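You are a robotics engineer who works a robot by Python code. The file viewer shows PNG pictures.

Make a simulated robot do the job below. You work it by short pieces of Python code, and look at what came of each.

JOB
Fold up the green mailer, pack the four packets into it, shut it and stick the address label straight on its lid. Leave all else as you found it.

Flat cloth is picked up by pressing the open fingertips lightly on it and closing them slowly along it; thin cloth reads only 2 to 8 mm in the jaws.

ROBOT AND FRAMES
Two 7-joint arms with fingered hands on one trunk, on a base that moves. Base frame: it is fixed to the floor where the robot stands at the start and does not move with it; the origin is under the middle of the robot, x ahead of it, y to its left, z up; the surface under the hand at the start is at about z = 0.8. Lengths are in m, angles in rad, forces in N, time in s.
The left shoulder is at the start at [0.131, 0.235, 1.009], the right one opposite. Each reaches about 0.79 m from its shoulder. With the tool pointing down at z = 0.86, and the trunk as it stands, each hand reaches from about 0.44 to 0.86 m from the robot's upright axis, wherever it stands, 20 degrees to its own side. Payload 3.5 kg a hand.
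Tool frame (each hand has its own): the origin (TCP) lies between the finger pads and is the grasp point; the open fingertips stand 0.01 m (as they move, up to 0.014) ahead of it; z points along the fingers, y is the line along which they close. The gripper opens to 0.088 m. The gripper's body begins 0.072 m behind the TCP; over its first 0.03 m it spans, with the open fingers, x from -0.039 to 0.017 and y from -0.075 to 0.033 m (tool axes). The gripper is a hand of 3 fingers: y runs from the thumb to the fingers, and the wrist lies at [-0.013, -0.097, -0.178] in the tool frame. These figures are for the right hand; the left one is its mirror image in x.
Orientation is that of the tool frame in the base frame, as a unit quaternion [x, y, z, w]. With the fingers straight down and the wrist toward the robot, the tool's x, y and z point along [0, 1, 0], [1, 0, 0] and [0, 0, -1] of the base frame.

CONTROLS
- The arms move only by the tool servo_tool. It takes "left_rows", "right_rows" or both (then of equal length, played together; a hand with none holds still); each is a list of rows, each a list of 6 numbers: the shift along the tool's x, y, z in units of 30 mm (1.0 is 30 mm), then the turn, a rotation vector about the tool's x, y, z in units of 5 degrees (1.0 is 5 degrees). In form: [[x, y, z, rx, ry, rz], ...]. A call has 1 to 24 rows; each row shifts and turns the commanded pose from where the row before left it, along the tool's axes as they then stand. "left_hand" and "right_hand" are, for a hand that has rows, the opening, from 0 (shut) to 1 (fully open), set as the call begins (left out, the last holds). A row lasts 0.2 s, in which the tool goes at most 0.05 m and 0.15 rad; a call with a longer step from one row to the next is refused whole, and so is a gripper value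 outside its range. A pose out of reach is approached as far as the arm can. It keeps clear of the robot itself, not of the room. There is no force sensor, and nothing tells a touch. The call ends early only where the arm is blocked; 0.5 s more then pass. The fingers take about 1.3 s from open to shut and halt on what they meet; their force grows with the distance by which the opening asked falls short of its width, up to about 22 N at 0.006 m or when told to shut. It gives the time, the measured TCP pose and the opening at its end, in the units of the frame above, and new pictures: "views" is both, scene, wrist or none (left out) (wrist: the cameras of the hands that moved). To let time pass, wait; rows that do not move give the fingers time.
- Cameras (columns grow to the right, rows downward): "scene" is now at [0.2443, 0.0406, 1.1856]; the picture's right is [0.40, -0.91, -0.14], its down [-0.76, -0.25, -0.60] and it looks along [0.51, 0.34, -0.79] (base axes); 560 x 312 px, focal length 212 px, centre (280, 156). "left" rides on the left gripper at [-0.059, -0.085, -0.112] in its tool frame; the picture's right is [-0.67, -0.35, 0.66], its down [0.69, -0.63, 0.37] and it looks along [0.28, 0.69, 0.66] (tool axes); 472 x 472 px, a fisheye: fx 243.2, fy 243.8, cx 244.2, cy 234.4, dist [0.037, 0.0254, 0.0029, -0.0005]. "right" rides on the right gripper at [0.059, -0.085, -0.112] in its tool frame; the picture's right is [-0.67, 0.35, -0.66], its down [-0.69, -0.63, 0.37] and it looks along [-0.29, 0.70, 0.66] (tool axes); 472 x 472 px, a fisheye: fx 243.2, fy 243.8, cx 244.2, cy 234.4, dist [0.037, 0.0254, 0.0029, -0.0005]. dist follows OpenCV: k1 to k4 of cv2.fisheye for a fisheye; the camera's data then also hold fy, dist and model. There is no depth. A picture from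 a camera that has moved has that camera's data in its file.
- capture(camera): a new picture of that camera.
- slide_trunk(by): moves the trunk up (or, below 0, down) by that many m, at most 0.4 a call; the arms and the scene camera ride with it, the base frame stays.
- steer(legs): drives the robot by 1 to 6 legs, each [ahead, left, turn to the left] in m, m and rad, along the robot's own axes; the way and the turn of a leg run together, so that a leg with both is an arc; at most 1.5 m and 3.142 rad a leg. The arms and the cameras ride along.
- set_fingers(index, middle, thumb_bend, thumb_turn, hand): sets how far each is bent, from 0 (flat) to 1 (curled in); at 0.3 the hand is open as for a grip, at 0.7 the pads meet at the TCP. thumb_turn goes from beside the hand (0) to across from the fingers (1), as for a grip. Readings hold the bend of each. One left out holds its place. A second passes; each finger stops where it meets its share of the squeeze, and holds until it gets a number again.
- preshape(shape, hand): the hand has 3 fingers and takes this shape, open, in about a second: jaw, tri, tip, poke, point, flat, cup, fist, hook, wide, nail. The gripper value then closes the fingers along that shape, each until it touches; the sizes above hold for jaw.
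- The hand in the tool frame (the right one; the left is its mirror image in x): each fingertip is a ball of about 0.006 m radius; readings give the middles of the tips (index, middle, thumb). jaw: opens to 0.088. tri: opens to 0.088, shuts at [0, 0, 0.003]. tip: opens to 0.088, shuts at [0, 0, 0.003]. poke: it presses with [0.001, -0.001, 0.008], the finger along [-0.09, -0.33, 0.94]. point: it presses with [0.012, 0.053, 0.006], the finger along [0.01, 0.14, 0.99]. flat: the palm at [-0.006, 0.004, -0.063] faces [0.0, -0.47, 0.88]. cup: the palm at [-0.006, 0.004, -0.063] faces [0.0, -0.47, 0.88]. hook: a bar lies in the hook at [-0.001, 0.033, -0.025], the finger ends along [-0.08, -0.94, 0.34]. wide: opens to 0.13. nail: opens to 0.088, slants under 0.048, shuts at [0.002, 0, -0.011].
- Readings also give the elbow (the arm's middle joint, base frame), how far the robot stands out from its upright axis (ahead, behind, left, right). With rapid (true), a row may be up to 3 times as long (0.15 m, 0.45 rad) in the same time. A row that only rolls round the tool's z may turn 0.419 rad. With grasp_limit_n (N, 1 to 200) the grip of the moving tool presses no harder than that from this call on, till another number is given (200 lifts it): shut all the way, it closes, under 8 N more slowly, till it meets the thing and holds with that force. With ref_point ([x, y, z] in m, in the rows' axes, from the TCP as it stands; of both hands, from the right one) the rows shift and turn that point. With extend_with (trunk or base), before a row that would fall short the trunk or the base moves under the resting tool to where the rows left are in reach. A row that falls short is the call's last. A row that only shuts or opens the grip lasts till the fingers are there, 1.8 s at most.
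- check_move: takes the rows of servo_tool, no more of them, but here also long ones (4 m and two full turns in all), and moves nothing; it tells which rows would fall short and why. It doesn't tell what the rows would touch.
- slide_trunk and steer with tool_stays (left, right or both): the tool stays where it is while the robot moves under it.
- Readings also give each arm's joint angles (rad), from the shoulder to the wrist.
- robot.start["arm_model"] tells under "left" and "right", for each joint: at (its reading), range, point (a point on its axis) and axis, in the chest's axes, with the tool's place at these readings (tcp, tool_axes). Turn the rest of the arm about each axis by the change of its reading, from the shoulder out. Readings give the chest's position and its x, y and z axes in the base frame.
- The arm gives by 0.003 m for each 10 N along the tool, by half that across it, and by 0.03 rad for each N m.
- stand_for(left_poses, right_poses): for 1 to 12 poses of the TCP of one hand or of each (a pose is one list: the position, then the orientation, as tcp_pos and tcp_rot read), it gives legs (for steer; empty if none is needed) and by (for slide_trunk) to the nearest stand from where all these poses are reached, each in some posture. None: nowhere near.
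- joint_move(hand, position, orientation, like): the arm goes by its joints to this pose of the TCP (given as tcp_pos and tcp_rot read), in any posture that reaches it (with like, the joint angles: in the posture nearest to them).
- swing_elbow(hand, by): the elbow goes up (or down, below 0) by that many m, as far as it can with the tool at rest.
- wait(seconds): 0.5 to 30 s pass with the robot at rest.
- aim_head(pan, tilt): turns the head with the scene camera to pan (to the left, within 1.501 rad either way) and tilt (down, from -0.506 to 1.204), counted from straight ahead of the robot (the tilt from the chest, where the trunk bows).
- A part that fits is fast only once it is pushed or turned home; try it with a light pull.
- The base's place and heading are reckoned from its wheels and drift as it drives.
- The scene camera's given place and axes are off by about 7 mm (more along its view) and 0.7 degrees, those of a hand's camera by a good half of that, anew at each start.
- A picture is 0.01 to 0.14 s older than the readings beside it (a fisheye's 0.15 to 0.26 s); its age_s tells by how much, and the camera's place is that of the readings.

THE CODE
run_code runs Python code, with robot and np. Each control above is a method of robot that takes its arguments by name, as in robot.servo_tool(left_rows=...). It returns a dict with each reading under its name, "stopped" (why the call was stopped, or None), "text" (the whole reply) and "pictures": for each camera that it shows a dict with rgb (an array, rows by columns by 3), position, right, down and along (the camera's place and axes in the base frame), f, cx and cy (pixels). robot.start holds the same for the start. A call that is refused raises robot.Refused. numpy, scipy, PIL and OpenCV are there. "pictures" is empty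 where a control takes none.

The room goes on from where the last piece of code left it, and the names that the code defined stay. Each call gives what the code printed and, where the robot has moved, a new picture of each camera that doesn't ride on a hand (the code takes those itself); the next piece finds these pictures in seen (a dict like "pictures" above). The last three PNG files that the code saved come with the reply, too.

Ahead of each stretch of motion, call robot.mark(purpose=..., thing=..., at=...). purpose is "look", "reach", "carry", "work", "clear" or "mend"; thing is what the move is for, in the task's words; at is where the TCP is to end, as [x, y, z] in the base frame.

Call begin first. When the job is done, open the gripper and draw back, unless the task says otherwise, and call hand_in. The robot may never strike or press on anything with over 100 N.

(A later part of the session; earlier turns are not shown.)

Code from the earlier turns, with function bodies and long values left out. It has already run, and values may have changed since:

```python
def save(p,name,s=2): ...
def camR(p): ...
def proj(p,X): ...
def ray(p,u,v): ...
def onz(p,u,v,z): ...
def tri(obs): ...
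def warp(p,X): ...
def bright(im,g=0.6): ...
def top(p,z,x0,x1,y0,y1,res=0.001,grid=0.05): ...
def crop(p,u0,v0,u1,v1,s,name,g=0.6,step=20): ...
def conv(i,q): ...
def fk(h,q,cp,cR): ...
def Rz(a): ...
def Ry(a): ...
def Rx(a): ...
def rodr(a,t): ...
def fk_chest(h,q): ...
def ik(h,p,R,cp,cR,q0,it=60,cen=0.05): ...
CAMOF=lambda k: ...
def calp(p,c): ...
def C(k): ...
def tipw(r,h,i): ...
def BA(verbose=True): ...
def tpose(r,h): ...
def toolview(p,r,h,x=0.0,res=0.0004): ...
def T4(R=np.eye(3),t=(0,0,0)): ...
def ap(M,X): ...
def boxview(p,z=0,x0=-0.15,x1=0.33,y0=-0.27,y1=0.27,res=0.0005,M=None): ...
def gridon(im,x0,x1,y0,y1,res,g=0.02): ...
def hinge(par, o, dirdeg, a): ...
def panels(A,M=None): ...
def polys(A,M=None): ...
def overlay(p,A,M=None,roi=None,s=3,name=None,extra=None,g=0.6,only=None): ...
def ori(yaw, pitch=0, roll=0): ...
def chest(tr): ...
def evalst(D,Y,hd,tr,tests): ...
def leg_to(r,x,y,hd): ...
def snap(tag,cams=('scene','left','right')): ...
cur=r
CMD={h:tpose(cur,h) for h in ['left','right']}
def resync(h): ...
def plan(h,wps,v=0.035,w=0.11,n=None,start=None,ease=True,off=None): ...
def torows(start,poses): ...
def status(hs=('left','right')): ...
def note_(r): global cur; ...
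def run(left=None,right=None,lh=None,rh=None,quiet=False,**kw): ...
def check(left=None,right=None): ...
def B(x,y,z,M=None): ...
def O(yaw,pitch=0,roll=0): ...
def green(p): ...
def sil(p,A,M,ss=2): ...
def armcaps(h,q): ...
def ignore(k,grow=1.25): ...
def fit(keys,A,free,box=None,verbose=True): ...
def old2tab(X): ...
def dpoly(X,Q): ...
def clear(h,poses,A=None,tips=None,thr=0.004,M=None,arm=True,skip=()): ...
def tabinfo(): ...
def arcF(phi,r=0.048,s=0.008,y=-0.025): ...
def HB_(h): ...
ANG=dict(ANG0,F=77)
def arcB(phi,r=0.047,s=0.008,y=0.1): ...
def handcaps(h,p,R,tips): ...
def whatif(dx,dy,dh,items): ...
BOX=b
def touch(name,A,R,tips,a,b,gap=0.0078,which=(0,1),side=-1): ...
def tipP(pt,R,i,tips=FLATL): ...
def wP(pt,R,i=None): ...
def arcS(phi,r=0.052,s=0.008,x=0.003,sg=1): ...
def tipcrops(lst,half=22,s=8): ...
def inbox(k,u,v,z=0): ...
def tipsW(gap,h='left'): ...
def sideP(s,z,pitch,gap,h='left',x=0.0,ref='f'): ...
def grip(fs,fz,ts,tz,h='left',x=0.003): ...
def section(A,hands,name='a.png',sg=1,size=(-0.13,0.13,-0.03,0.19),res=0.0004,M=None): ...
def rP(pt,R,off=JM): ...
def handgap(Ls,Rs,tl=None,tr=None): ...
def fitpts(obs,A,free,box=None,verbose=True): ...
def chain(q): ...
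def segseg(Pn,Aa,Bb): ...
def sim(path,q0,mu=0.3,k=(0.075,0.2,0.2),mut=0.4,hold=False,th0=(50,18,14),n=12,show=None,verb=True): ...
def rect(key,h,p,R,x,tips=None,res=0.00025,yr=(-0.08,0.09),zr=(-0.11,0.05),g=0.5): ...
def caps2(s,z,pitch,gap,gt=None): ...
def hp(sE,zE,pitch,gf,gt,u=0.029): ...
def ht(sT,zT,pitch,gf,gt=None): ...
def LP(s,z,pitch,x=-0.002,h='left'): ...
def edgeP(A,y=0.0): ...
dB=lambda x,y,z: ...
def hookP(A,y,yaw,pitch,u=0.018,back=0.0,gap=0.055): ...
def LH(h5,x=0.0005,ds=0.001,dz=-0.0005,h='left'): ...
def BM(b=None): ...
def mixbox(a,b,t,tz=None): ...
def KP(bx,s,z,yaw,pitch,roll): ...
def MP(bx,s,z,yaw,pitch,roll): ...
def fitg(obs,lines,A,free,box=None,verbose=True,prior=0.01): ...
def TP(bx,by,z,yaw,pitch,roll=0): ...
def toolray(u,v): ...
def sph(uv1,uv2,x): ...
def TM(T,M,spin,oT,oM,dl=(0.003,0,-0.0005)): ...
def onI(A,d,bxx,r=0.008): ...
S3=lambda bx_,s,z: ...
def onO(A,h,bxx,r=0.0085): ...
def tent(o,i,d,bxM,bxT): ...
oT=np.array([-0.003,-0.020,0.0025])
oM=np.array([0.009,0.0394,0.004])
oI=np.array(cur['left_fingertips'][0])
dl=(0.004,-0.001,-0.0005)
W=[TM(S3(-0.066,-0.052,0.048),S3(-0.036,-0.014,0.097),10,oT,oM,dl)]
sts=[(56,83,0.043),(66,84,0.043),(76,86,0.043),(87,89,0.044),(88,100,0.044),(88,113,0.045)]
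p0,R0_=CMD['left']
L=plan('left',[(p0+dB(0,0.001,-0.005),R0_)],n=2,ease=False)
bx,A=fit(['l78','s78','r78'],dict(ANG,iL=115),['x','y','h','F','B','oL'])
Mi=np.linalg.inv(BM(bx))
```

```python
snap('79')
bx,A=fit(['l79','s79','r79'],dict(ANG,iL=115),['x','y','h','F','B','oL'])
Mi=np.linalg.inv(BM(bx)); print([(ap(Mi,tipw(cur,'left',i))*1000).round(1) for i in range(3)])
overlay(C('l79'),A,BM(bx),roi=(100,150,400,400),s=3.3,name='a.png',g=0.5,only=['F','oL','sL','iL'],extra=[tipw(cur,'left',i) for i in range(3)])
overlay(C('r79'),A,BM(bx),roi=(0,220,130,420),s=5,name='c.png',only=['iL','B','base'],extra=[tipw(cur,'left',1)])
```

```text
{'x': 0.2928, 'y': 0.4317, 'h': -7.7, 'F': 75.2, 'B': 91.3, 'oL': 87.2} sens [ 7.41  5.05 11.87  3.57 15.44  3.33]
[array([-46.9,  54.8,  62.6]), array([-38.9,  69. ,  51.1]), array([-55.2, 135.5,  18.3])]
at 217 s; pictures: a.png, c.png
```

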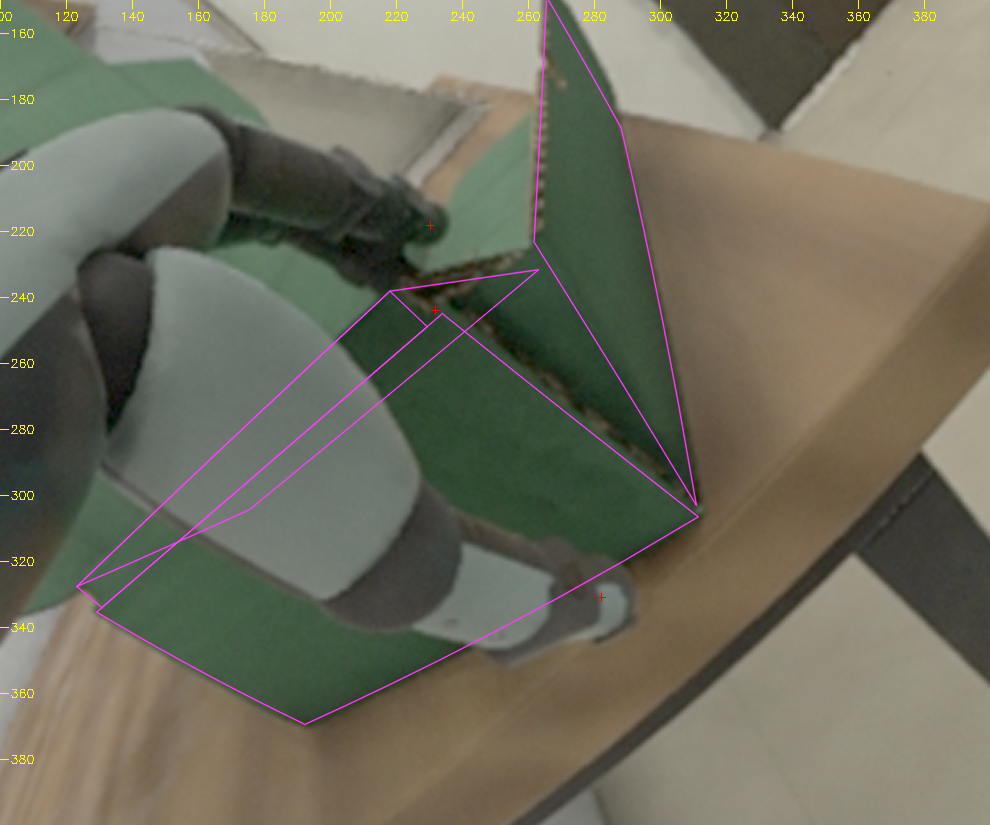

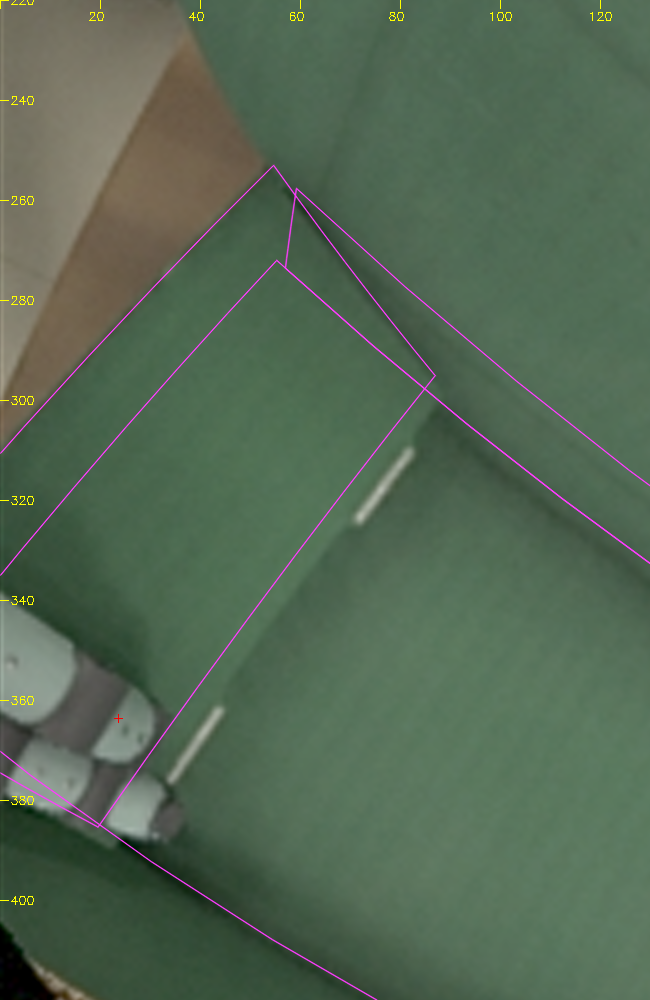

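```python
BOX.update(x=0.2932,y=0.432,h=-7.7); ANG.update(F=75,oL=87.5,iL=113)
Mi=np.linalg.inv(BM()); oM=np.array([0.0065,0.0388,0.004]); oI=np.array(cur['left_fingertips'][0]); oTn=np.array([-0.001,-0.028,0.0025]); oT=np.array(cur['left_fingertips'][2]); Lg=np.linalg.norm(oM-oTn)
p0,R0_=CMD['left']; cM=p0+R0_@oM; mM=ap(Mi,cM)-np.array([0.005,0.0004,-0.0003]); print(mM)
def aboutM(Tdir,spin,shift=(0,0,0)):
    _,R=TM(Tdir,mM,spin,oTn,oM); return (cM+dB(*shift),R)
Tf=S3(0,-0.0005,0.053); Tf[0]=mM[0]-np.sqrt(Lg**2-np.sum((Tf[1:]-mM[1:])**2)); print(Tf)
L=plan('left',[aboutM(S3(-0.072,-0.014,0.034),9,(-0.0003,0,0)),aboutM(Tf,10,(-0.0007,0.0005,0))],v=0.02,w=0.1,off=oM)
clear('left',L,ANG,tips=[oI,oM,oT],thr=0.006)
robot.mark(purpose='work',thing='front wall of the mailer',at=[float(x) for x in L[-1][0]])
run(left=L,quiet=True)
note_(robot.set_fingers(thumb_bend=0.51,hand='left')); print(cur['left_fingertips'],cur['left_bend']); status(['left'])
snap('80')
bx,A=fit(['l80','s80','r80'],dict(ANG),['x','y','h','F','B','oL'])
Mi=np.linalg.inv(BM(bx)); print([(ap(Mi,tipw(cur,'left',i))*1000).round(1) for i in range(3)])
overlay(C('l80'),A,BM(bx),roi=(130,150,400,400),s=3.5,name='a.png',g=0.5,only=['F','oL','sL','iL'],extra=[tipw(cur,'left',i) for i in range(3)])
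overlay(C('r80'),A,BM(bx),roi=(0,220,130,420),s=5,name='c.png',only=['iL','B','base'],extra=[tipw(cur,'left',1)])
```

```text
[-0.03745061  0.06876823  0.05121273]
[-0.08933068  0.1115      0.053     ]
left n 9 joint margin 0.47 ikerr 0.0000 {'iL/tip1': (np.float64(-3.2), 8)}
[[-0.0057, 0.055, -0.0001], [0.0054, 0.0368, 0.0049], [-0.0009, -0.0284, 0.0034]] [0.26, 0.42, 0.51, 0.99]
left tcp(box) [-68.   93.2  55.4] err mm [-3.6 -0.2 -0. ] deg [-0.  -0.4 -0.2] w 0.0679 bend [0.26, 0.42, 0.51, 0.99] 
   tips(box) [[-33.7, 49.9, 57.6], [-39.1, 69.9, 50.4], [-88.8, 112.5, 51.6]]
{'x': 0.2927, 'y': 0.4325, 'h': -7.6, 'F': 76.3, 'B': 91.1, 'oL': 88.2} sens [ 7.54  4.71 13.05  3.19 15.56  2.78]
[array([-33. ,  49.6,  57.6]), array([-38.3,  69.6,  50.4]), array([-88. , 112.3,  51.6])]
at 221 s; pictures: scene, a.png, c.png
```

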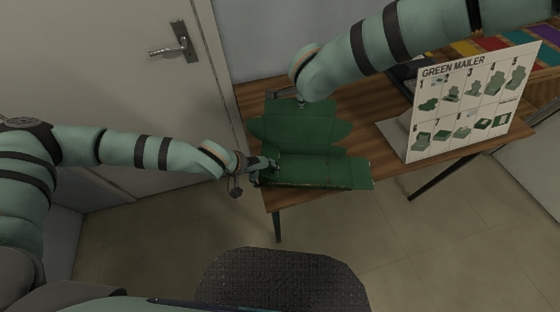

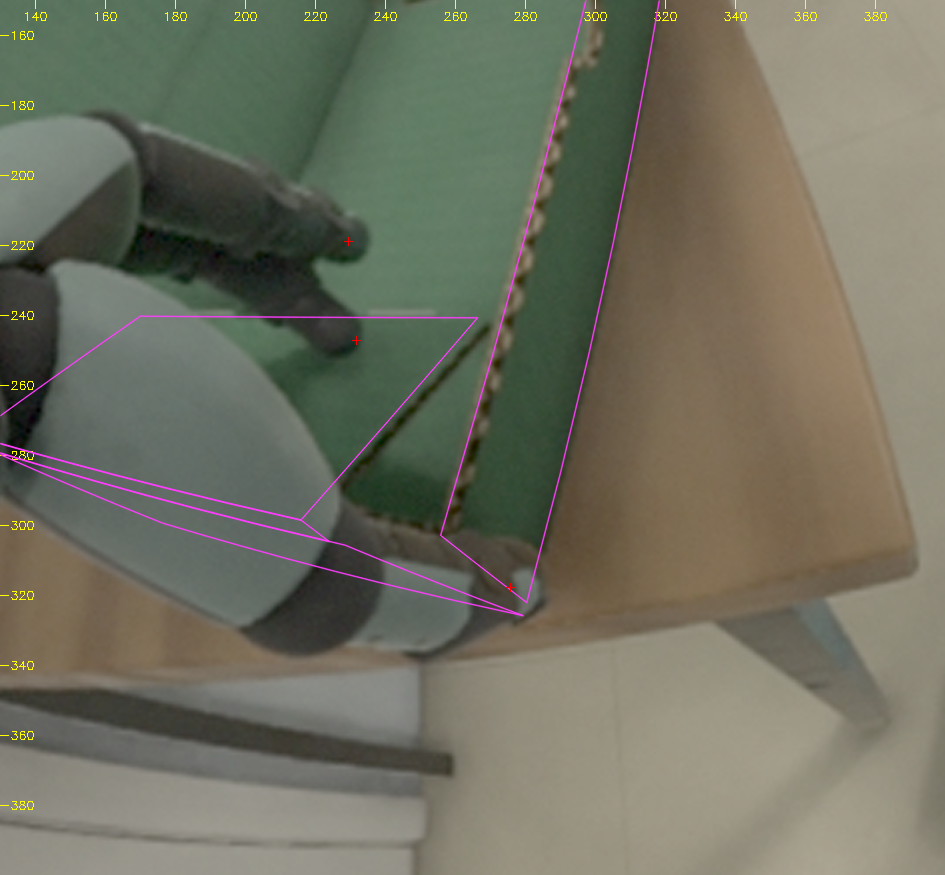

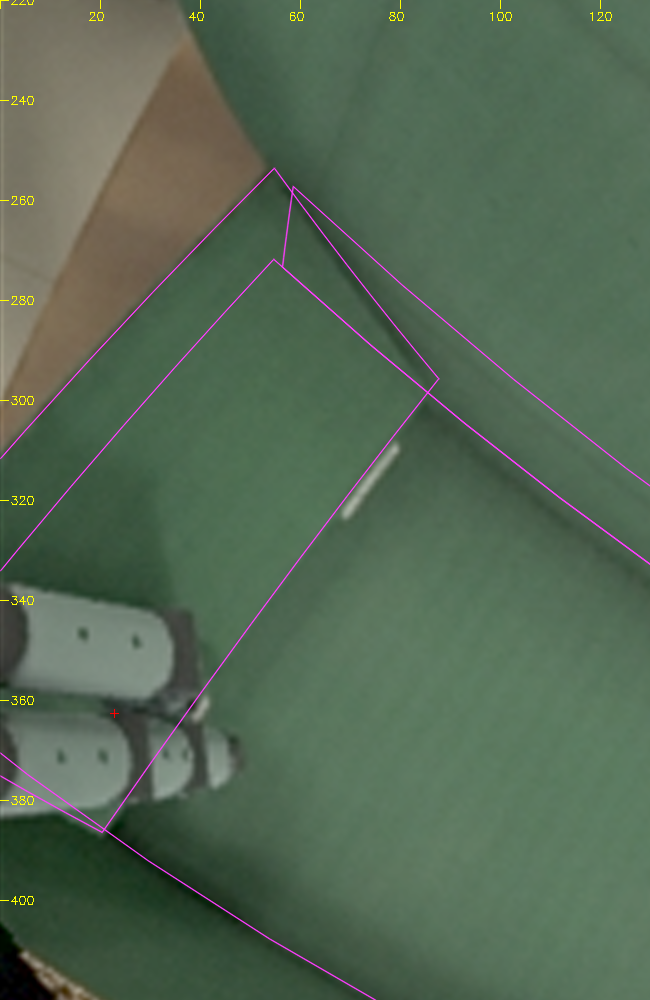

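```python
BOX.update(x=0.2929,y=0.4323,h=-7.6)
oT=np.array(cur['left_fingertips'][2]); oM=np.array(cur['left_fingertips'][1])
p0,R0_=CMD['left']; c=p0+R0_@oT
L=plan('left',[(c+dB(0.018,-0.0005,0.0015),R0_)],n=6,off=oT)
robot.mark(purpose='work',thing='front wall of the mailer',at=[float(x) for x in L[-1][0]])
run(left=L+[L[-1]]); print(cur['left_fingertips'])
snap('81')
bx,A=fit(['l81','s81','r81'],dict(ANG,F=88),['x','y','h','F','B','oL'])
Mi=np.linalg.inv(BM(bx)); print([(ap(Mi,tipw(cur,'left',i))*1000).round(1) for i in range(3)])
overlay(C('l81'),A,BM(bx),roi=(130,150,400,400),s=3.5,name='a.png',g=0.5,only=['F','oL','sL','iL'],extra=[tipw(cur,'left',i) for i in range(3)])
overlay(C('r81'),A,BM(bx),roi=(0,220,130,420),s=5,name='c.png',only=['iL','B','base'],extra=[tipw(cur,'left',1)])
```

```text
left tcp(box) [-48.7  93.4  57.3] err mm [-2.7  0.6  0.4] deg [-0.1 -0.3 -0.4] w 0.0668 bend [0.26, 0.45, 0.5, 0.98] 
   tips(box) [[-15.8, 50.3, 59.5], [-20.4, 73.4, 54.3], [-70.0, 110.8, 55.5]]
[[-0.0063, 0.0539, -0.0001], [0.007, 0.0339, 0.0025], [-0.003, -0.0273, 0.0018]]
{'x': 0.2935, 'y': 0.4344, 'h': -7.6, 'F': 88.6, 'B': 91.1, 'oL': 82.3} sens [ 7.84  4.99 13.72  4.03 15.51  2.62]
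[array([-16.1,  48.2,  59.5]), array([-20.8,  71.3,  54.3]), array([-70.2, 108.7,  55.5])]
at 223 s; pictures: scene, a.png, c.png
```

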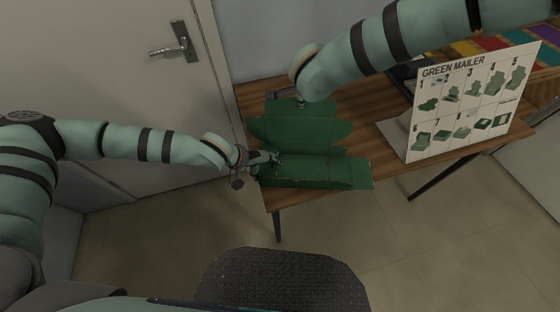

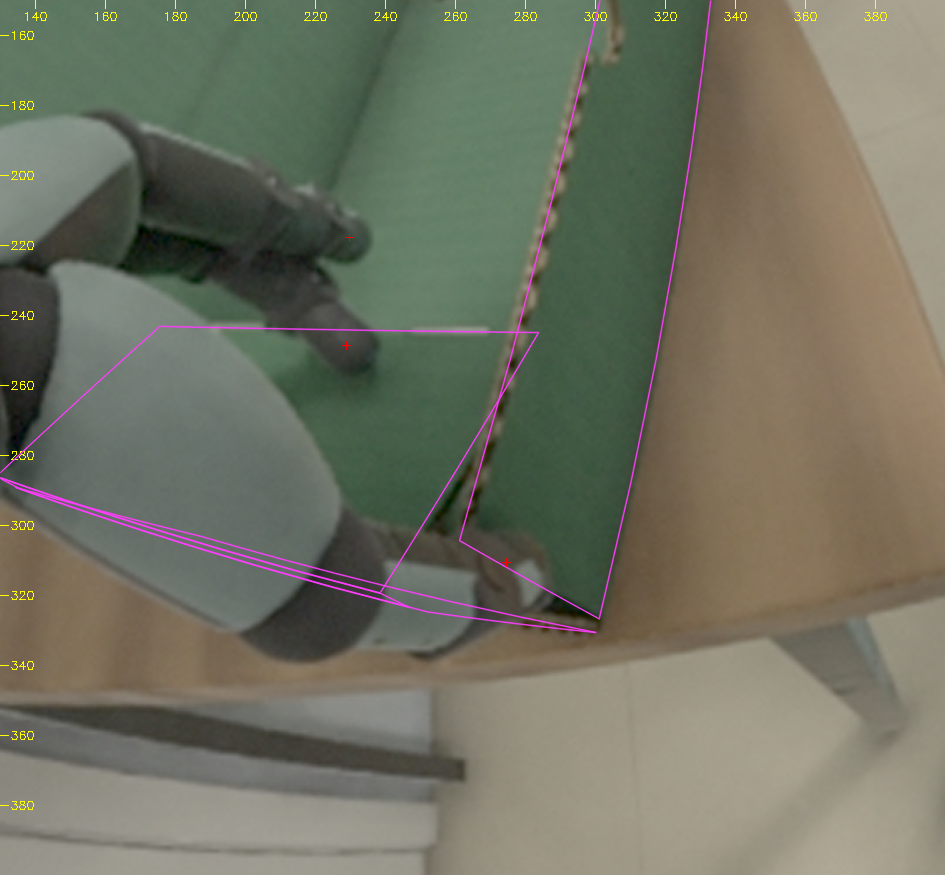

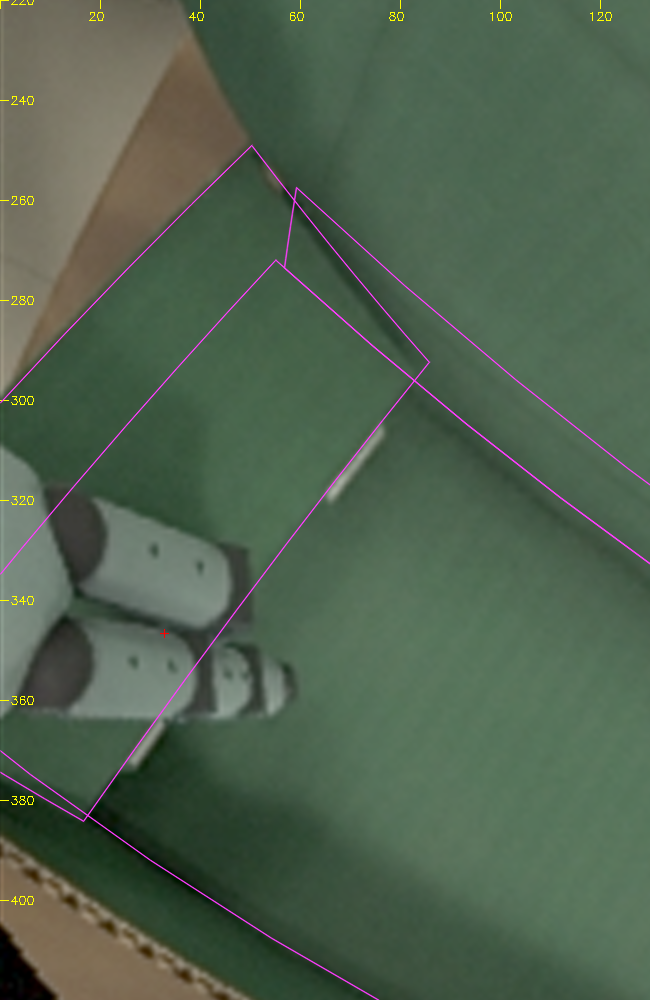

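```python
BOX.update(x=0.2933,y=0.4335,h=-7.6); ANG.update(F=89,oL=82.5,iL=116)
Mi=np.linalg.inv(BM()); oT=np.array([-0.0025,-0.0275,0.002]); oM=np.array([0.007,0.0345,0.003]); Lg=np.linalg.norm(oM-oT)
p0,R0_=CMD['left']; cT=ap(Mi,p0+R0_@oT); mT=ap(Mi,tipw(cur,'left',2)); print(cT,mT,ap(Mi,tipw(cur,'left',1)))
dl=(0.003,-0.0005,-0.0005)
def cone(T,s,z,spin):
    T=np.array(T); M=S3(0,s,z); M[0]=T[0]+np.sqrt(Lg**2-np.sum((M[1:]-T[1:])**2)); print((M*1000).round(1)); return TM(T,M,spin,oT,oM,dl)
W=[cone((-0.0703,0.1115,0.051),0.038,0.045,6),cone((-0.0708,0.1125,0.047),0.0355,0.038,2),cone((-0.0712,0.113,0.045),0.0315,0.032,-2)]
L=plan('left',W,v=0.006,w=0.07,off=oT); print(len(L))
clear('left',L[-1:],dict(ANG,oL=87,iL=141,F=90),tips=[oI,oM,oT],thr=0.006)
robot.mark(purpose='work',thing='left inner wall of the mailer',at=[float(x) for x in L[-1][0]])
run(left=L+[L[-1]]); print(cur['left_fingertips'])
snap('82')
bx,A=fit(['l82','s82','r82'],dict(ANG,oL=86,iL=140),['x','y','h','F','B','oL'])
Mi=np.linalg.inv(BM(bx)); print([(ap(Mi,tipw(cur,'left',i))*1000).round(1) for i in range(3)])
overlay(C('l82'),A,BM(bx),roi=(130,150,400,400),s=3.5,name='a.png',g=0.5,only=['F','oL','sL','iL'],extra=[tipw(cur,'left',i) for i in range(3)])
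overlay(C('r82'),A,BM(bx),roi=(0,220,130,420),s=5,name='c.png',only=['iL','B','base'],extra=[tipw(cur,'left',1)])
```

```text
[-0.06738831  0.10922653  0.05495932] [-0.07019014  0.10950881  0.05549553] [-0.02068272  0.07217838  0.05431871]
[-21.1  73.   45. ]
[-20.9  75.5  38. ]
[-19.8  79.5  32. ]
6
left n 1 joint margin 0.57 ikerr 0.0000 {'F/tip2': (np.float64(-2.0), 0), 'eFL/tip2': (np.float64(-2.0), 0), 'oL/tip2': (np.float64(-3.0), 0), 'sL/tbase': (np.float64(3.4), 0), 'sL/tip2': (np.float64(0.8), 0), 'iL/tbase': (np.float64(3.4), 0), 'iL/tip1': (np.float64(1.1), 0), 'iL/tip2': (np.float64(0.5), 0)}
left tcp(box) [-49.6  96.3  40.5] err mm [-3.4  0.2 -0.6] deg [-0.3 -0.1 -0.3] w 0.0693 bend [0.26, 0.33, 0.52, 0.98] 
   tips(box) [[-14.7, 56.0, 30.3], [-7.7, 76.6, 28.0], [-73.2, 115.2, 43.6]]
[[-0.0063, 0.0539, -0.0001], [0.0136, 0.0458, 0.0039], [-0.0019, -0.0302, 0.0027]]
{'x': 0.2931, 'y': 0.4351, 'h': -8.0, 'F': 86.0, 'B': 91.2, 'oL': 88.3} sens [ 8.1   4.66 13.86  3.91 14.77  2.85]
[array([-14.6,  54.3,  30.3]), array([-7.8, 74.9, 28. ]), array([-73.5, 113.1,  43.6])]
at 225 s; pictures: scene, a.png, c.png
```

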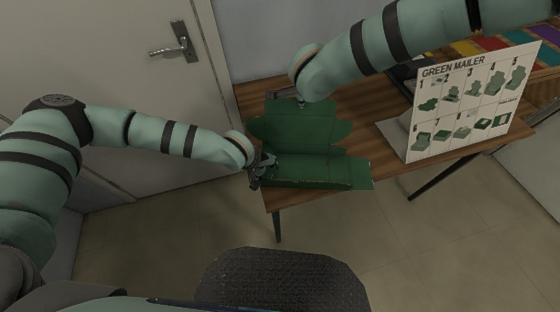

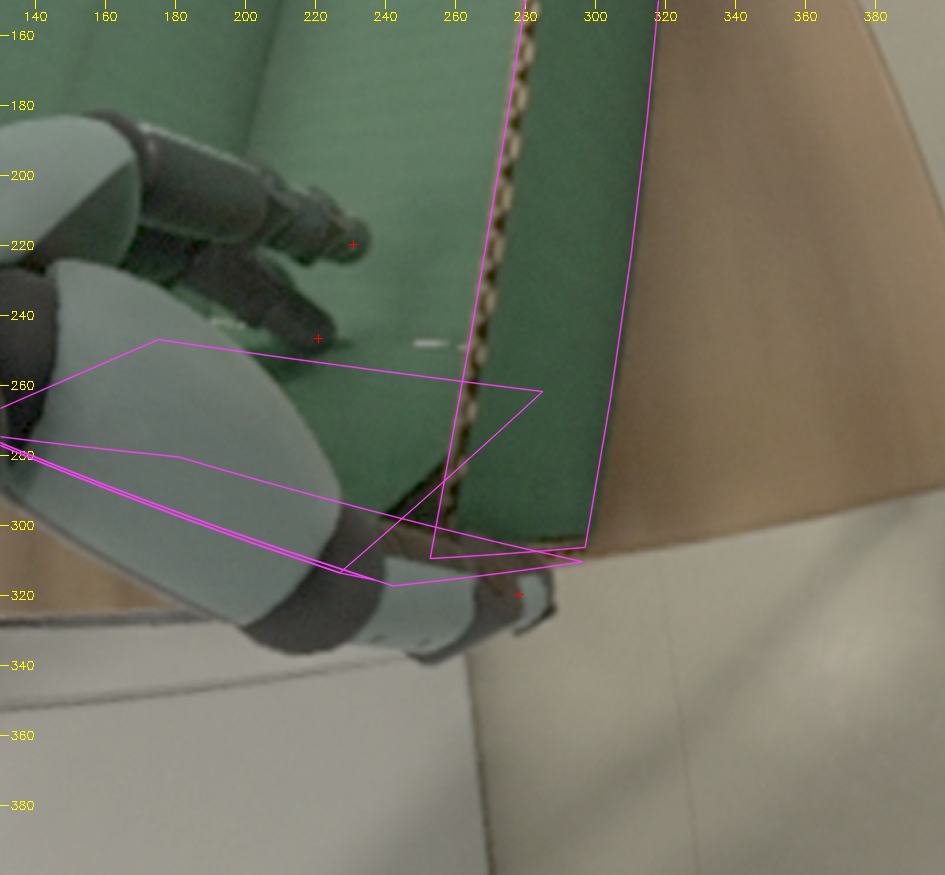

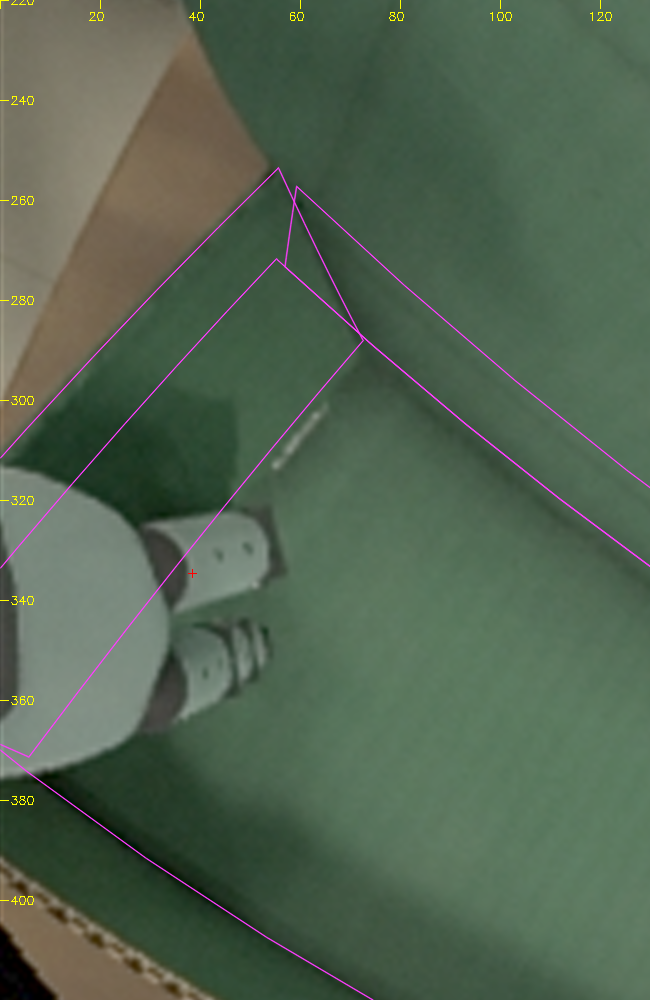

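```python
note_(robot.wait(seconds=0.5)); status(); print(cur['left_fingertips'])
snap('83')
bx,A=fit(['l83','s83','r83'],dict(ANG,oL=88,iL=135,F=87),['x','y','h','F','B','oL'])
Mi=np.linalg.inv(BM(bx)); print([(ap(Mi,tipw(cur,'left',i))*1000).round(1) for i in range(3)])
overlay(C('l83'),A,BM(bx),roi=(170,200,330,350),s=6,name='a.png',g=0.5,only=['F','oL','sL','iL'],extra=[tipw(cur,'left',i) for i in range(3)])
overlay(C('r83'),A,BM(bx),roi=(0,220,130,420),s=5,name='c.png',only=['iL','B','base'],extra=[tipw(cur,'left',1)])
crop(C('s83'),235,130,300,195,13,'b.png',step=10)
```

```text
left tcp(box) [-49.5  96.3  40.4] err mm [-3.3  0.3 -0.7] deg [-0.2 -0.  -0.3] w 0.0692 bend [0.26, 0.33, 0.52, 0.98] 
   tips(box) [[-14.6, 56.0, 30.1], [-7.0, 77.4, 26.2], [-72.2, 115.2, 43.2]]
right tcp(box) [ 74.1  -3.9 224.6] err mm [-3.2 -2.   3.2] deg [ 0.2 -0.2  0.3] w 0.0004 bend [0.71, 0.71, 0.67, 1.0] 
   tips(box) [[76.6, 0.3, 221.6], [75.7, -13.0, 221.3], [66.9, -3.4, 223.6]]
[[-0.0063, 0.0539, -0.0001], [0.0146, 0.046, 0.0055], [-0.0013, -0.0295, 0.0029]]
{'x': 0.2934, 'y': 0.4348, 'h': -8.1, 'F': 86.0, 'B': 91.1, 'oL': 88.2} sens [ 8.05  4.66 13.75  3.81 14.47  2.97]
[array([-14.9,  54.6,  30.1]), array([-7.5, 76.1, 26.2]), array([-73. , 113.3,  43.2])]
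at 225 s; pictures: scene, a.png, c.png, b.png
```

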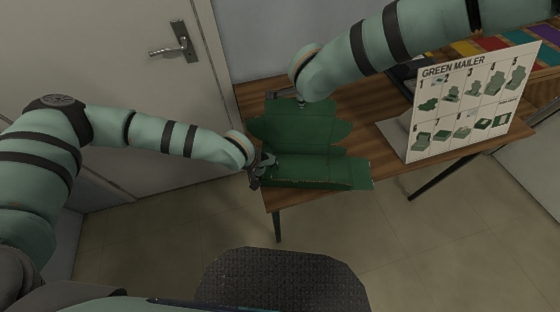

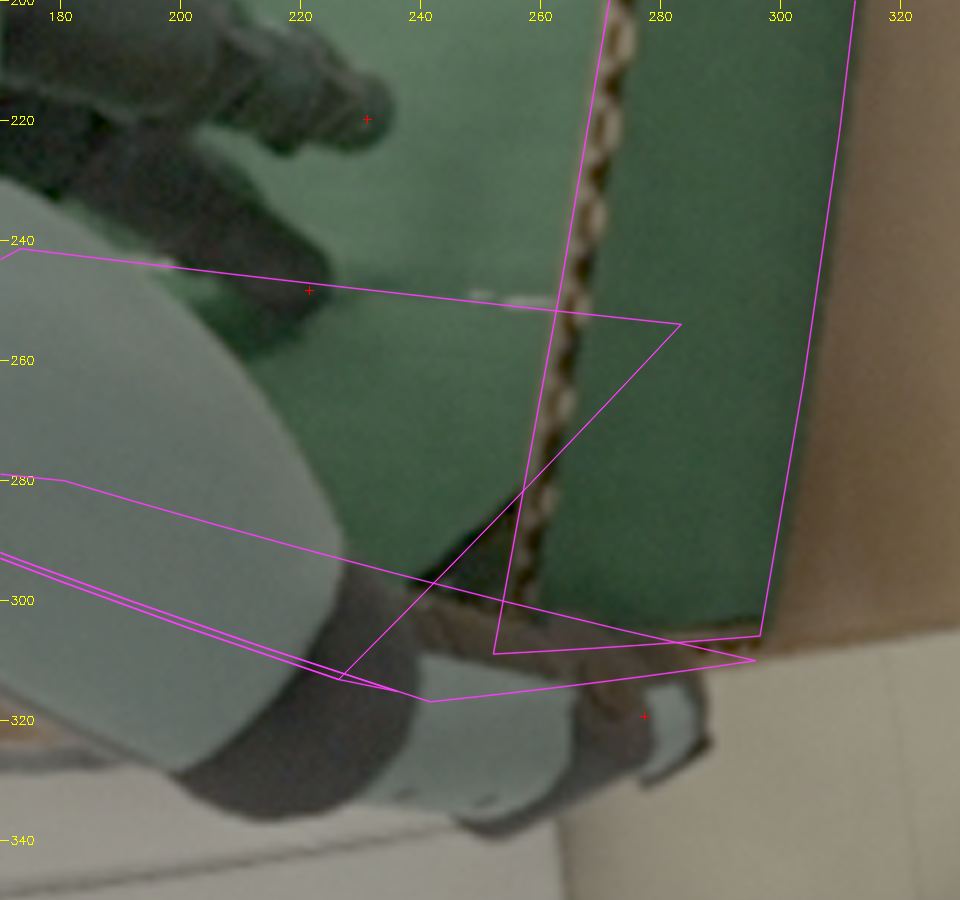

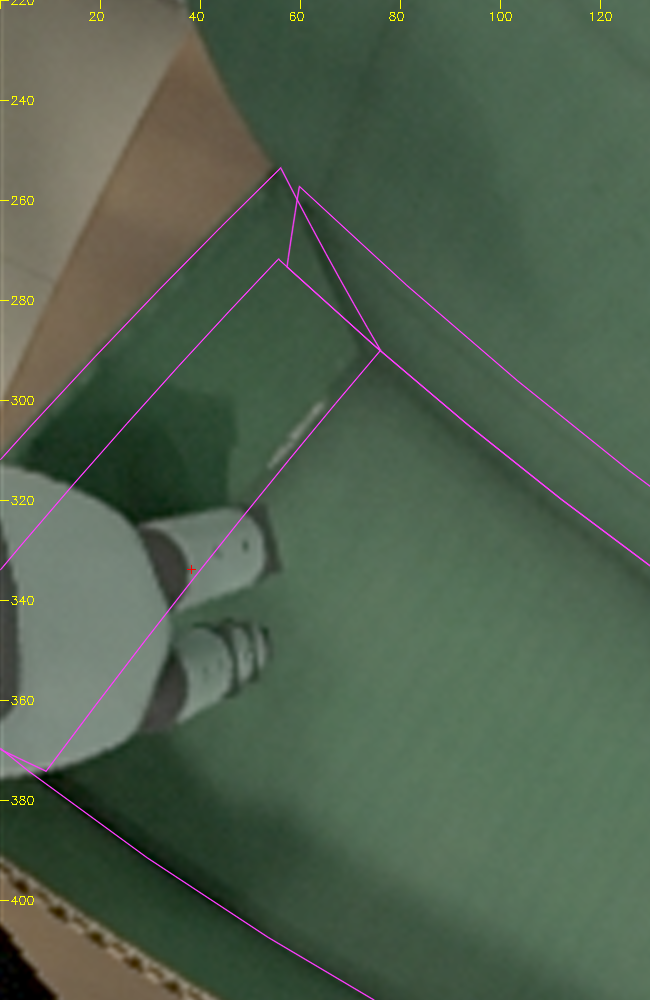

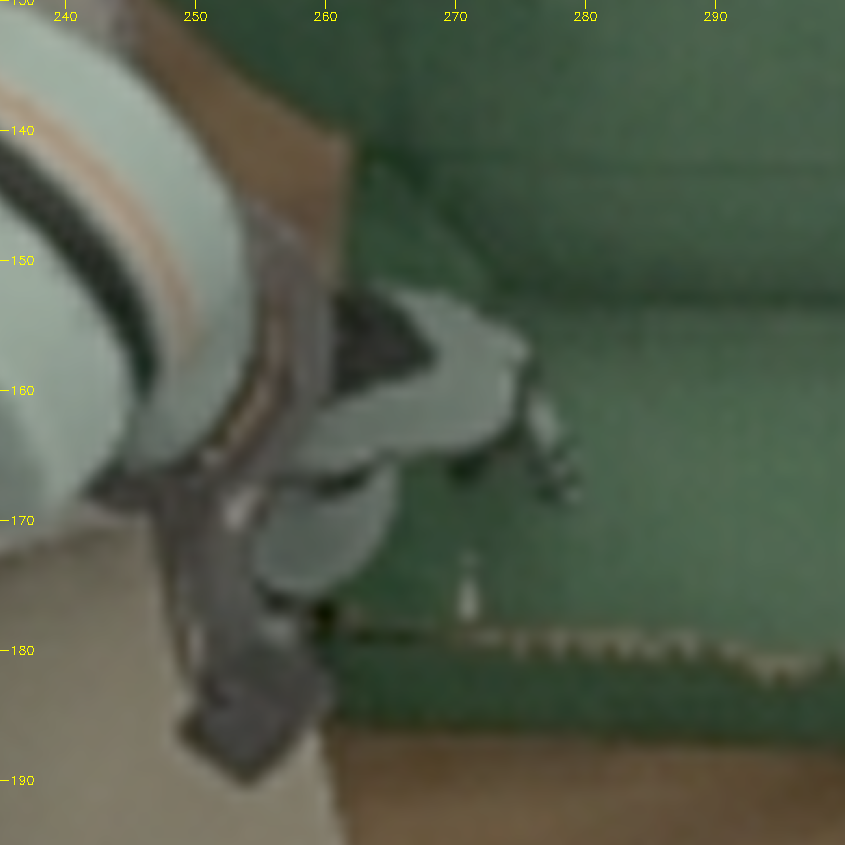

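```python
BOX.update(x=0.2934,y=0.4346,h=-8.0); ANG.update(F=86,oL=88,iL=137)
note_(robot.set_fingers(middle=0.9,hand='left')); print(cur['left_fingertips'],cur['left_bend'])
note_(robot.wait(seconds=0.5)); status(['left']); print(cur['left_fingertips'])
snap('84')
bx,A=fit(['l84','s84','r84'],dict(ANG),['x','y','h','F','B','oL'])
Mi=np.linalg.inv(BM(bx)); print([(ap(Mi,tipw(cur,'left',i))*1000).round(1) for i in range(3)])
overlay(C('l84'),A,BM(bx),roi=(170,200,330,350),s=6,name='a.png',g=0.5,only=['F','oL','sL','iL'],extra=[tipw(cur,'left',i) for i in range(3)])
overlay(C('r84'),A,BM(bx),roi=(0,220,130,420),s=5,name='c.png',only=['iL','B','base'],extra=[tipw(cur,'left',1)])
crop(C('s84'),235,130,300,195,13,'b.png',step=10)
```

```text
[[-0.0063, 0.0539, -0.0001], [0.0052, 0.0354, 0.0032], [-0.001, -0.0292, 0.0032]] [0.26, 0.44, 0.45, 0.99]
left tcp(box) [-50.   95.1  40.4] err mm [-3.2  0.5 -0.7] deg [-0.2 -0.  -0.2] w 0.0693 bend [0.26, 0.46, 0.45, 0.99] 
   tips(box) [[-15.2, 54.4, 29.9], [-24.4, 76.2, 31.3], [-72.5, 113.8, 42.9]]
[[-0.0071, 0.0541, 0.0001], [0.003, 0.0328, 0.0029], [-0.001, -0.0292, 0.0032]]
{'x': 0.2935, 'y': 0.4351, 'h': -8.1, 'F': 86.0, 'B': 91.2, 'oL': 88.2} sens [ 8.14  4.31 13.63  3.98 14.54  2.81]
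[array([-15.3,  53.9,  29.9]), array([-24.6,  75.7,  31.3]), array([-72.8, 113.2,  42.9])]
at 227 s; pictures: scene, a.png, c.png, b.png
```

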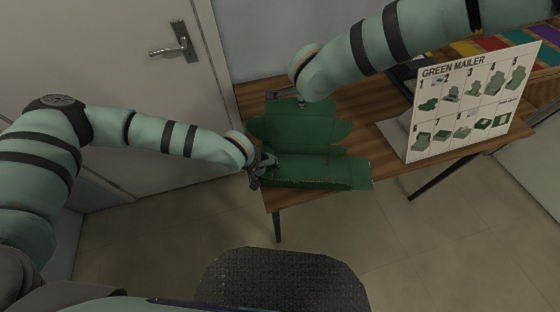

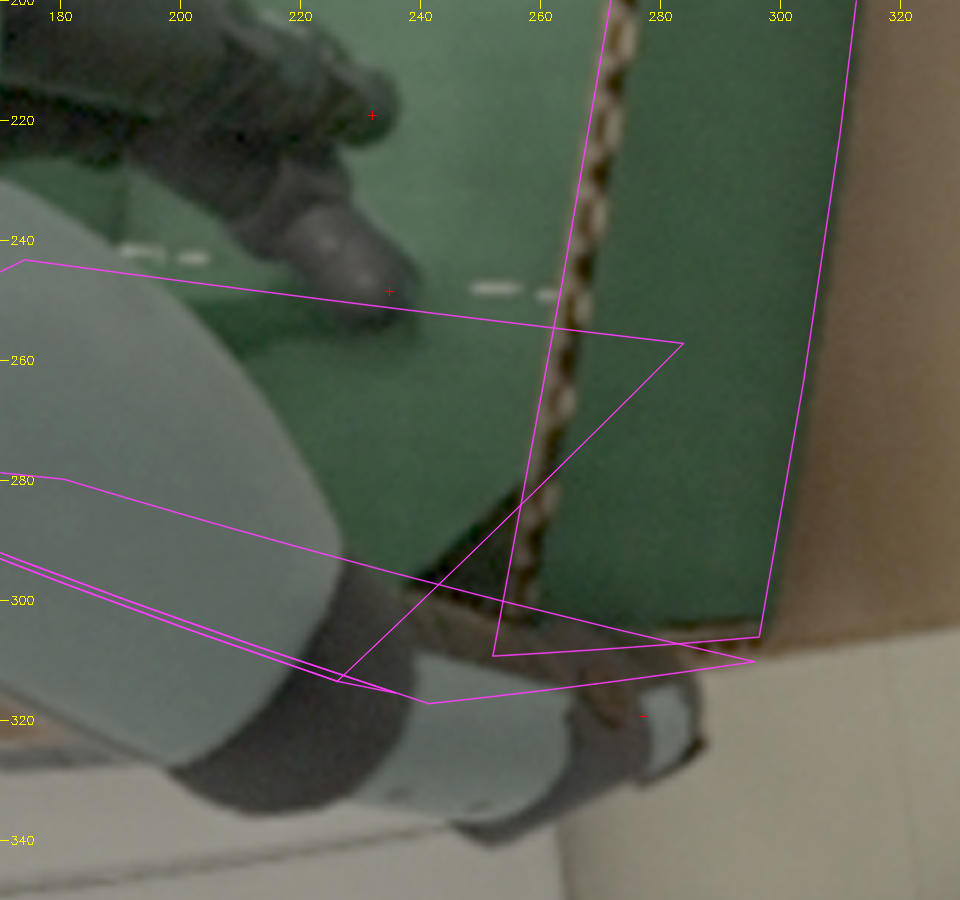

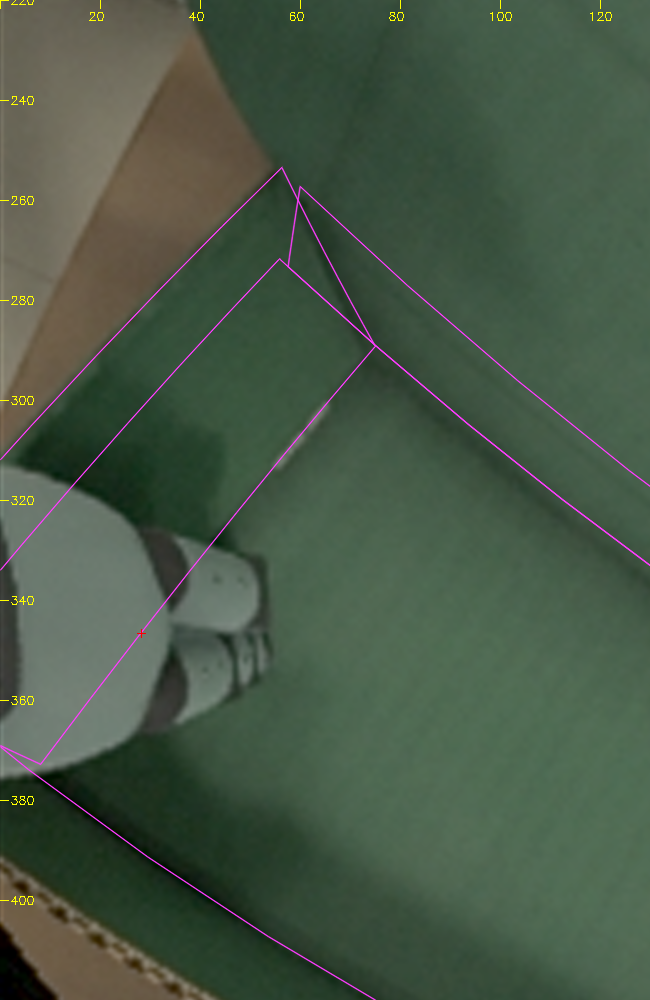

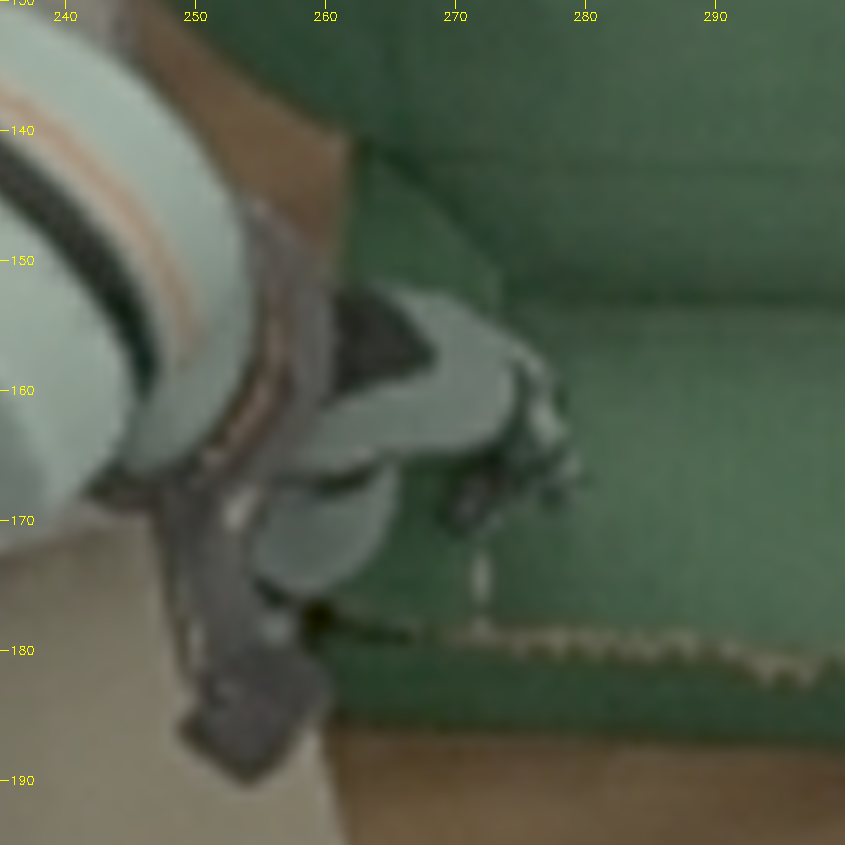

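```python
for k in range(2):
    note_(robot.wait(seconds=1.0)); print(cur['left_fingertips'],cur['left_bend'])
status(['left'])
snap('85')
overlay(C('l85'),ANG,roi=(170,200,330,350),s=6,name='a.png',g=0.5,only=['F','oL','sL','iL'],extra=[tipw(cur,'left',i) for i in range(3)])
overlay(C('r85'),ANG,roi=(0,220,130,420),s=5,name='c.png',only=['iL','B','base'],extra=[tipw(cur,'left',1)])
```

```text
[[-0.0071, 0.0541, 0.0001], [0.0026, 0.0322, 0.0018], [-0.001, -0.0292, 0.0032]] [0.26, 0.46, 0.45, 0.99]
[[-0.0071, 0.0541, 0.0001], [0.0026, 0.0322, 0.0018], [-0.0008, -0.03, 0.003]] [0.26, 0.46, 0.45, 0.99]
left tcp(box) [-50.   94.9  40.4] err mm [-3.2  0.3 -0.7] deg [-0.2 -0.  -0.2] w 0.0694 bend [0.26, 0.46, 0.45, 0.99] 
   tips(box) [[-15.2, 54.2, 29.9], [-25.0, 76.0, 32.5], [-72.9, 114.3, 43.2]]
at 229 s; pictures: scene, a.png, c.png
```

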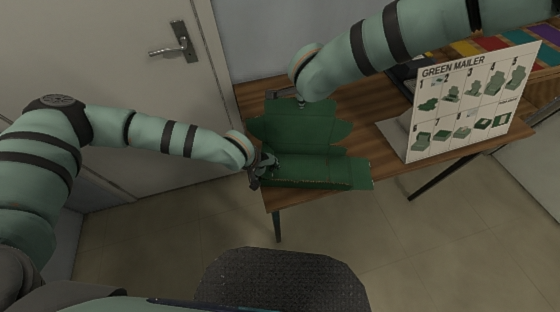

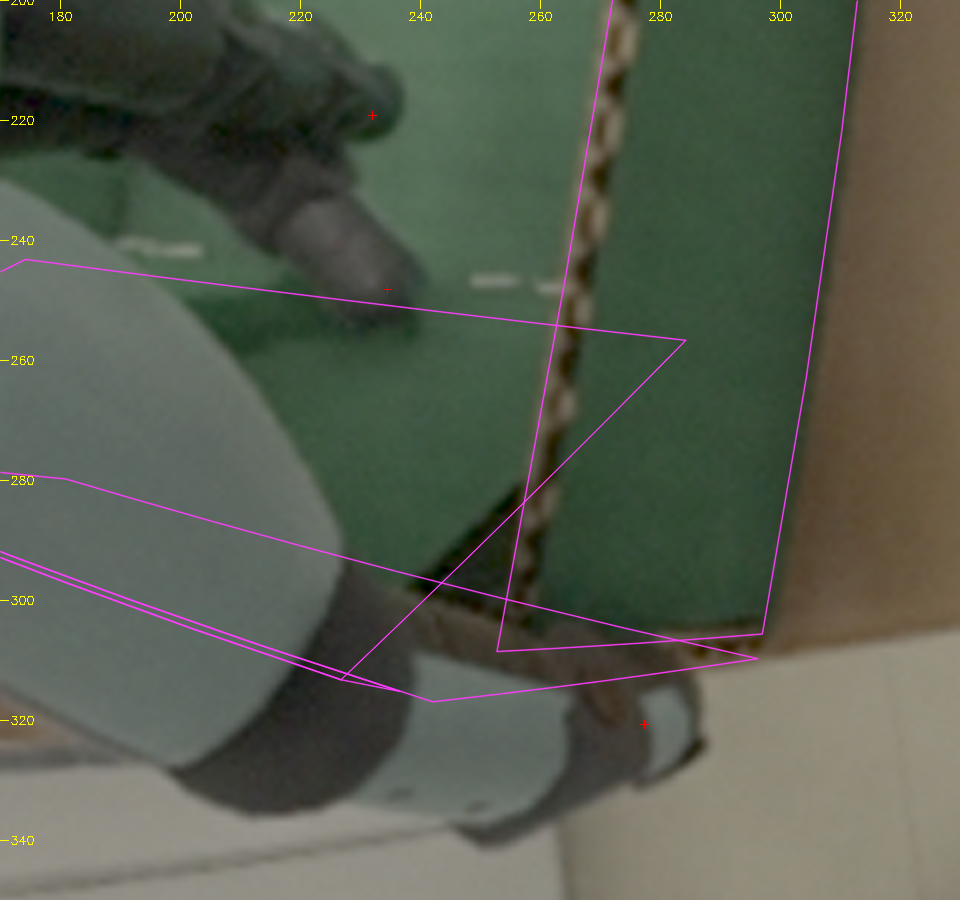

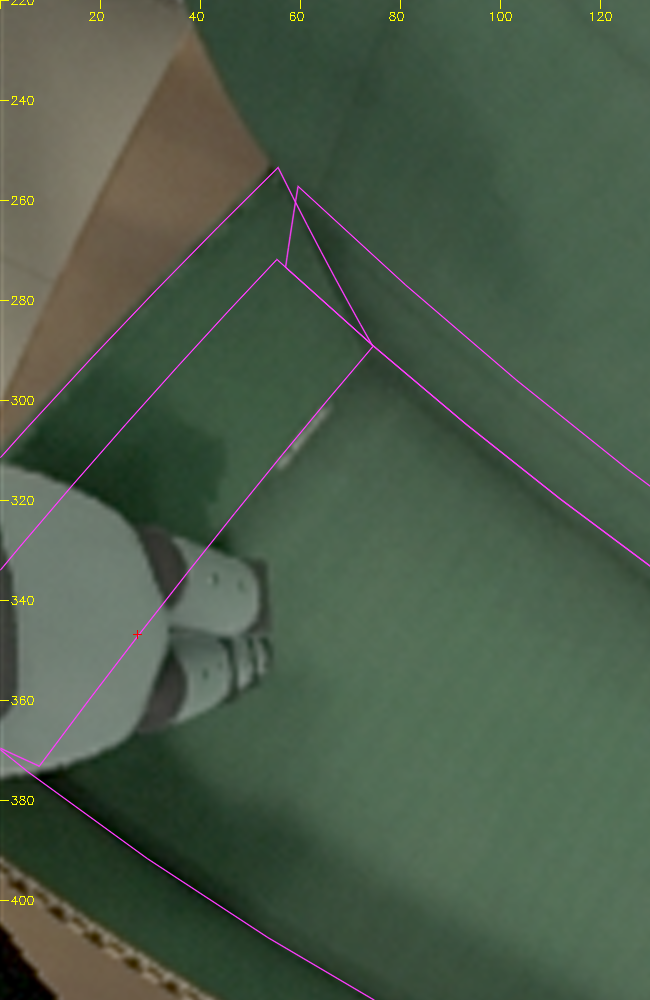

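```python
Mi=np.linalg.inv(BM()); oM=np.array([0.0035,0.0322,0.002]); p0,R0_=CMD['left']; cM=p0+R0_@oM; print(ap(Mi,cM))
tipsO=[[-0.006,0.034,0.003],oM,[0,-0.039,0.003]]
hd=Mi[:3,:3]@R0_[:,1]; print(np.degrees(np.arctan2(hd[1],hd[0])),np.degrees(np.arcsin(hd[2])))
L=plan('left',[(cM+dB(0,0.001,0.0005),O(-52,-4,0)),(cM+dB(-0.001,0.0015,0.001),O(-70,8,0)),(cM+dB(-0.003,0.002,0.001),O(-90,15,0))],v=0.02,w=0.11,off=oM)
clear('left',L,ANG,tips=tipsO,thr=0.006); print([ ((ap(Mi,L[-1][0]+L[-1][1]@np.array(t)))*1000).round(1) for t in tipsO])
robot.mark(purpose='work',thing='left inner wall of the mailer',at=[float(x) for x in L[-1][0]])
note_(robot.set_fingers(thumb_bend=0.38,index=0.43,hand='left')); print(cur['left_fingertips'],cur['left_bend'])
run(left=L+[L[-1]]); print(cur['left_fingertips'])
snap('86')
bx,A=fit(['l86','s86','r86'],dict(ANG),['x','y','h','F','B','oL'])
Mi=np.linalg.inv(BM(bx)); print([(ap(Mi,tipw(cur,'left',i))*1000).round(1) for i in range(3)])
overlay(C('l86'),A,BM(bx),roi=(100,150,400,400),s=3.3,name='a.png',g=0.5,only=['F','oL','sL','iL'],extra=[tipw(cur,'left',i) for i in range(3)])
overlay(C('r86'),A,BM(bx),roi=(0,220,130,420),s=5,name='c.png',only=['iL','B','base'],extra=[tipw(cur,'left',1)])
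```

```text
[-0.02114799  0.07652727  0.03291187]
-41.59382893951911 -11.220243630360661
left n 11 joint margin 0.30 ikerr 0.0000 {'F/tip2': (np.float64(3.1), 0), 'eFL/tip2': (np.float64(3.4), 0), 'oL/tip2': (np.float64(1.4), 0), 'sL/tbase': (np.float64(1.0), 2), 'sL/tip2': (np.float64(3.2), 0), 'iL/tbase': (np.float64(1.0), 2), 'iL/tip0': (np.float64(0.3), 10), 'iL/tip1': (np.float64(-1.0), 10), 'iL/tip2': (np.float64(3.2), 0)}
[array([-33.6,  76.5,  33.4]), array([-24.1,  78.5,  33.9]), array([-27.6, 147. ,  14.5])]
[[-0.0056, 0.0368, 0.0029], [0.0026, 0.0322, 0.0018], [0.0008, -0.0368, 0.003]] [0.42, 0.46, 0.39, 0.99]
left tcp(box) [-29.9 109.7  28.2] err mm [-2.2 -0.4  0.7] deg [-0.1 -0.   0. ] w 0.0575 bend [0.43, 0.45, 0.39, 0.99] 
   tips(box) [[-35.2, 75.3, 34.7], [-27.2, 77.3, 35.4], [-29.1, 144.5, 15.7]]
[[-0.0054, 0.0349, 0.0027], [0.0027, 0.0332, 0.0015], [0.0008, -0.0368, 0.003]]
{'x': 0.2915, 'y': 0.4341, 'h': -8.1, 'F': 87.3, 'B': 90.7, 'oL': 87.7} sens [ 7.51  5.06 12.43  3.57 15.17  2.49]
[array([-33.6,  76. ,  34.7]), array([-25.5,  77.9,  35.4]), array([-27.6, 145.1,  15.7])]
at 233 s; pictures: scene, a.png, c.png
```

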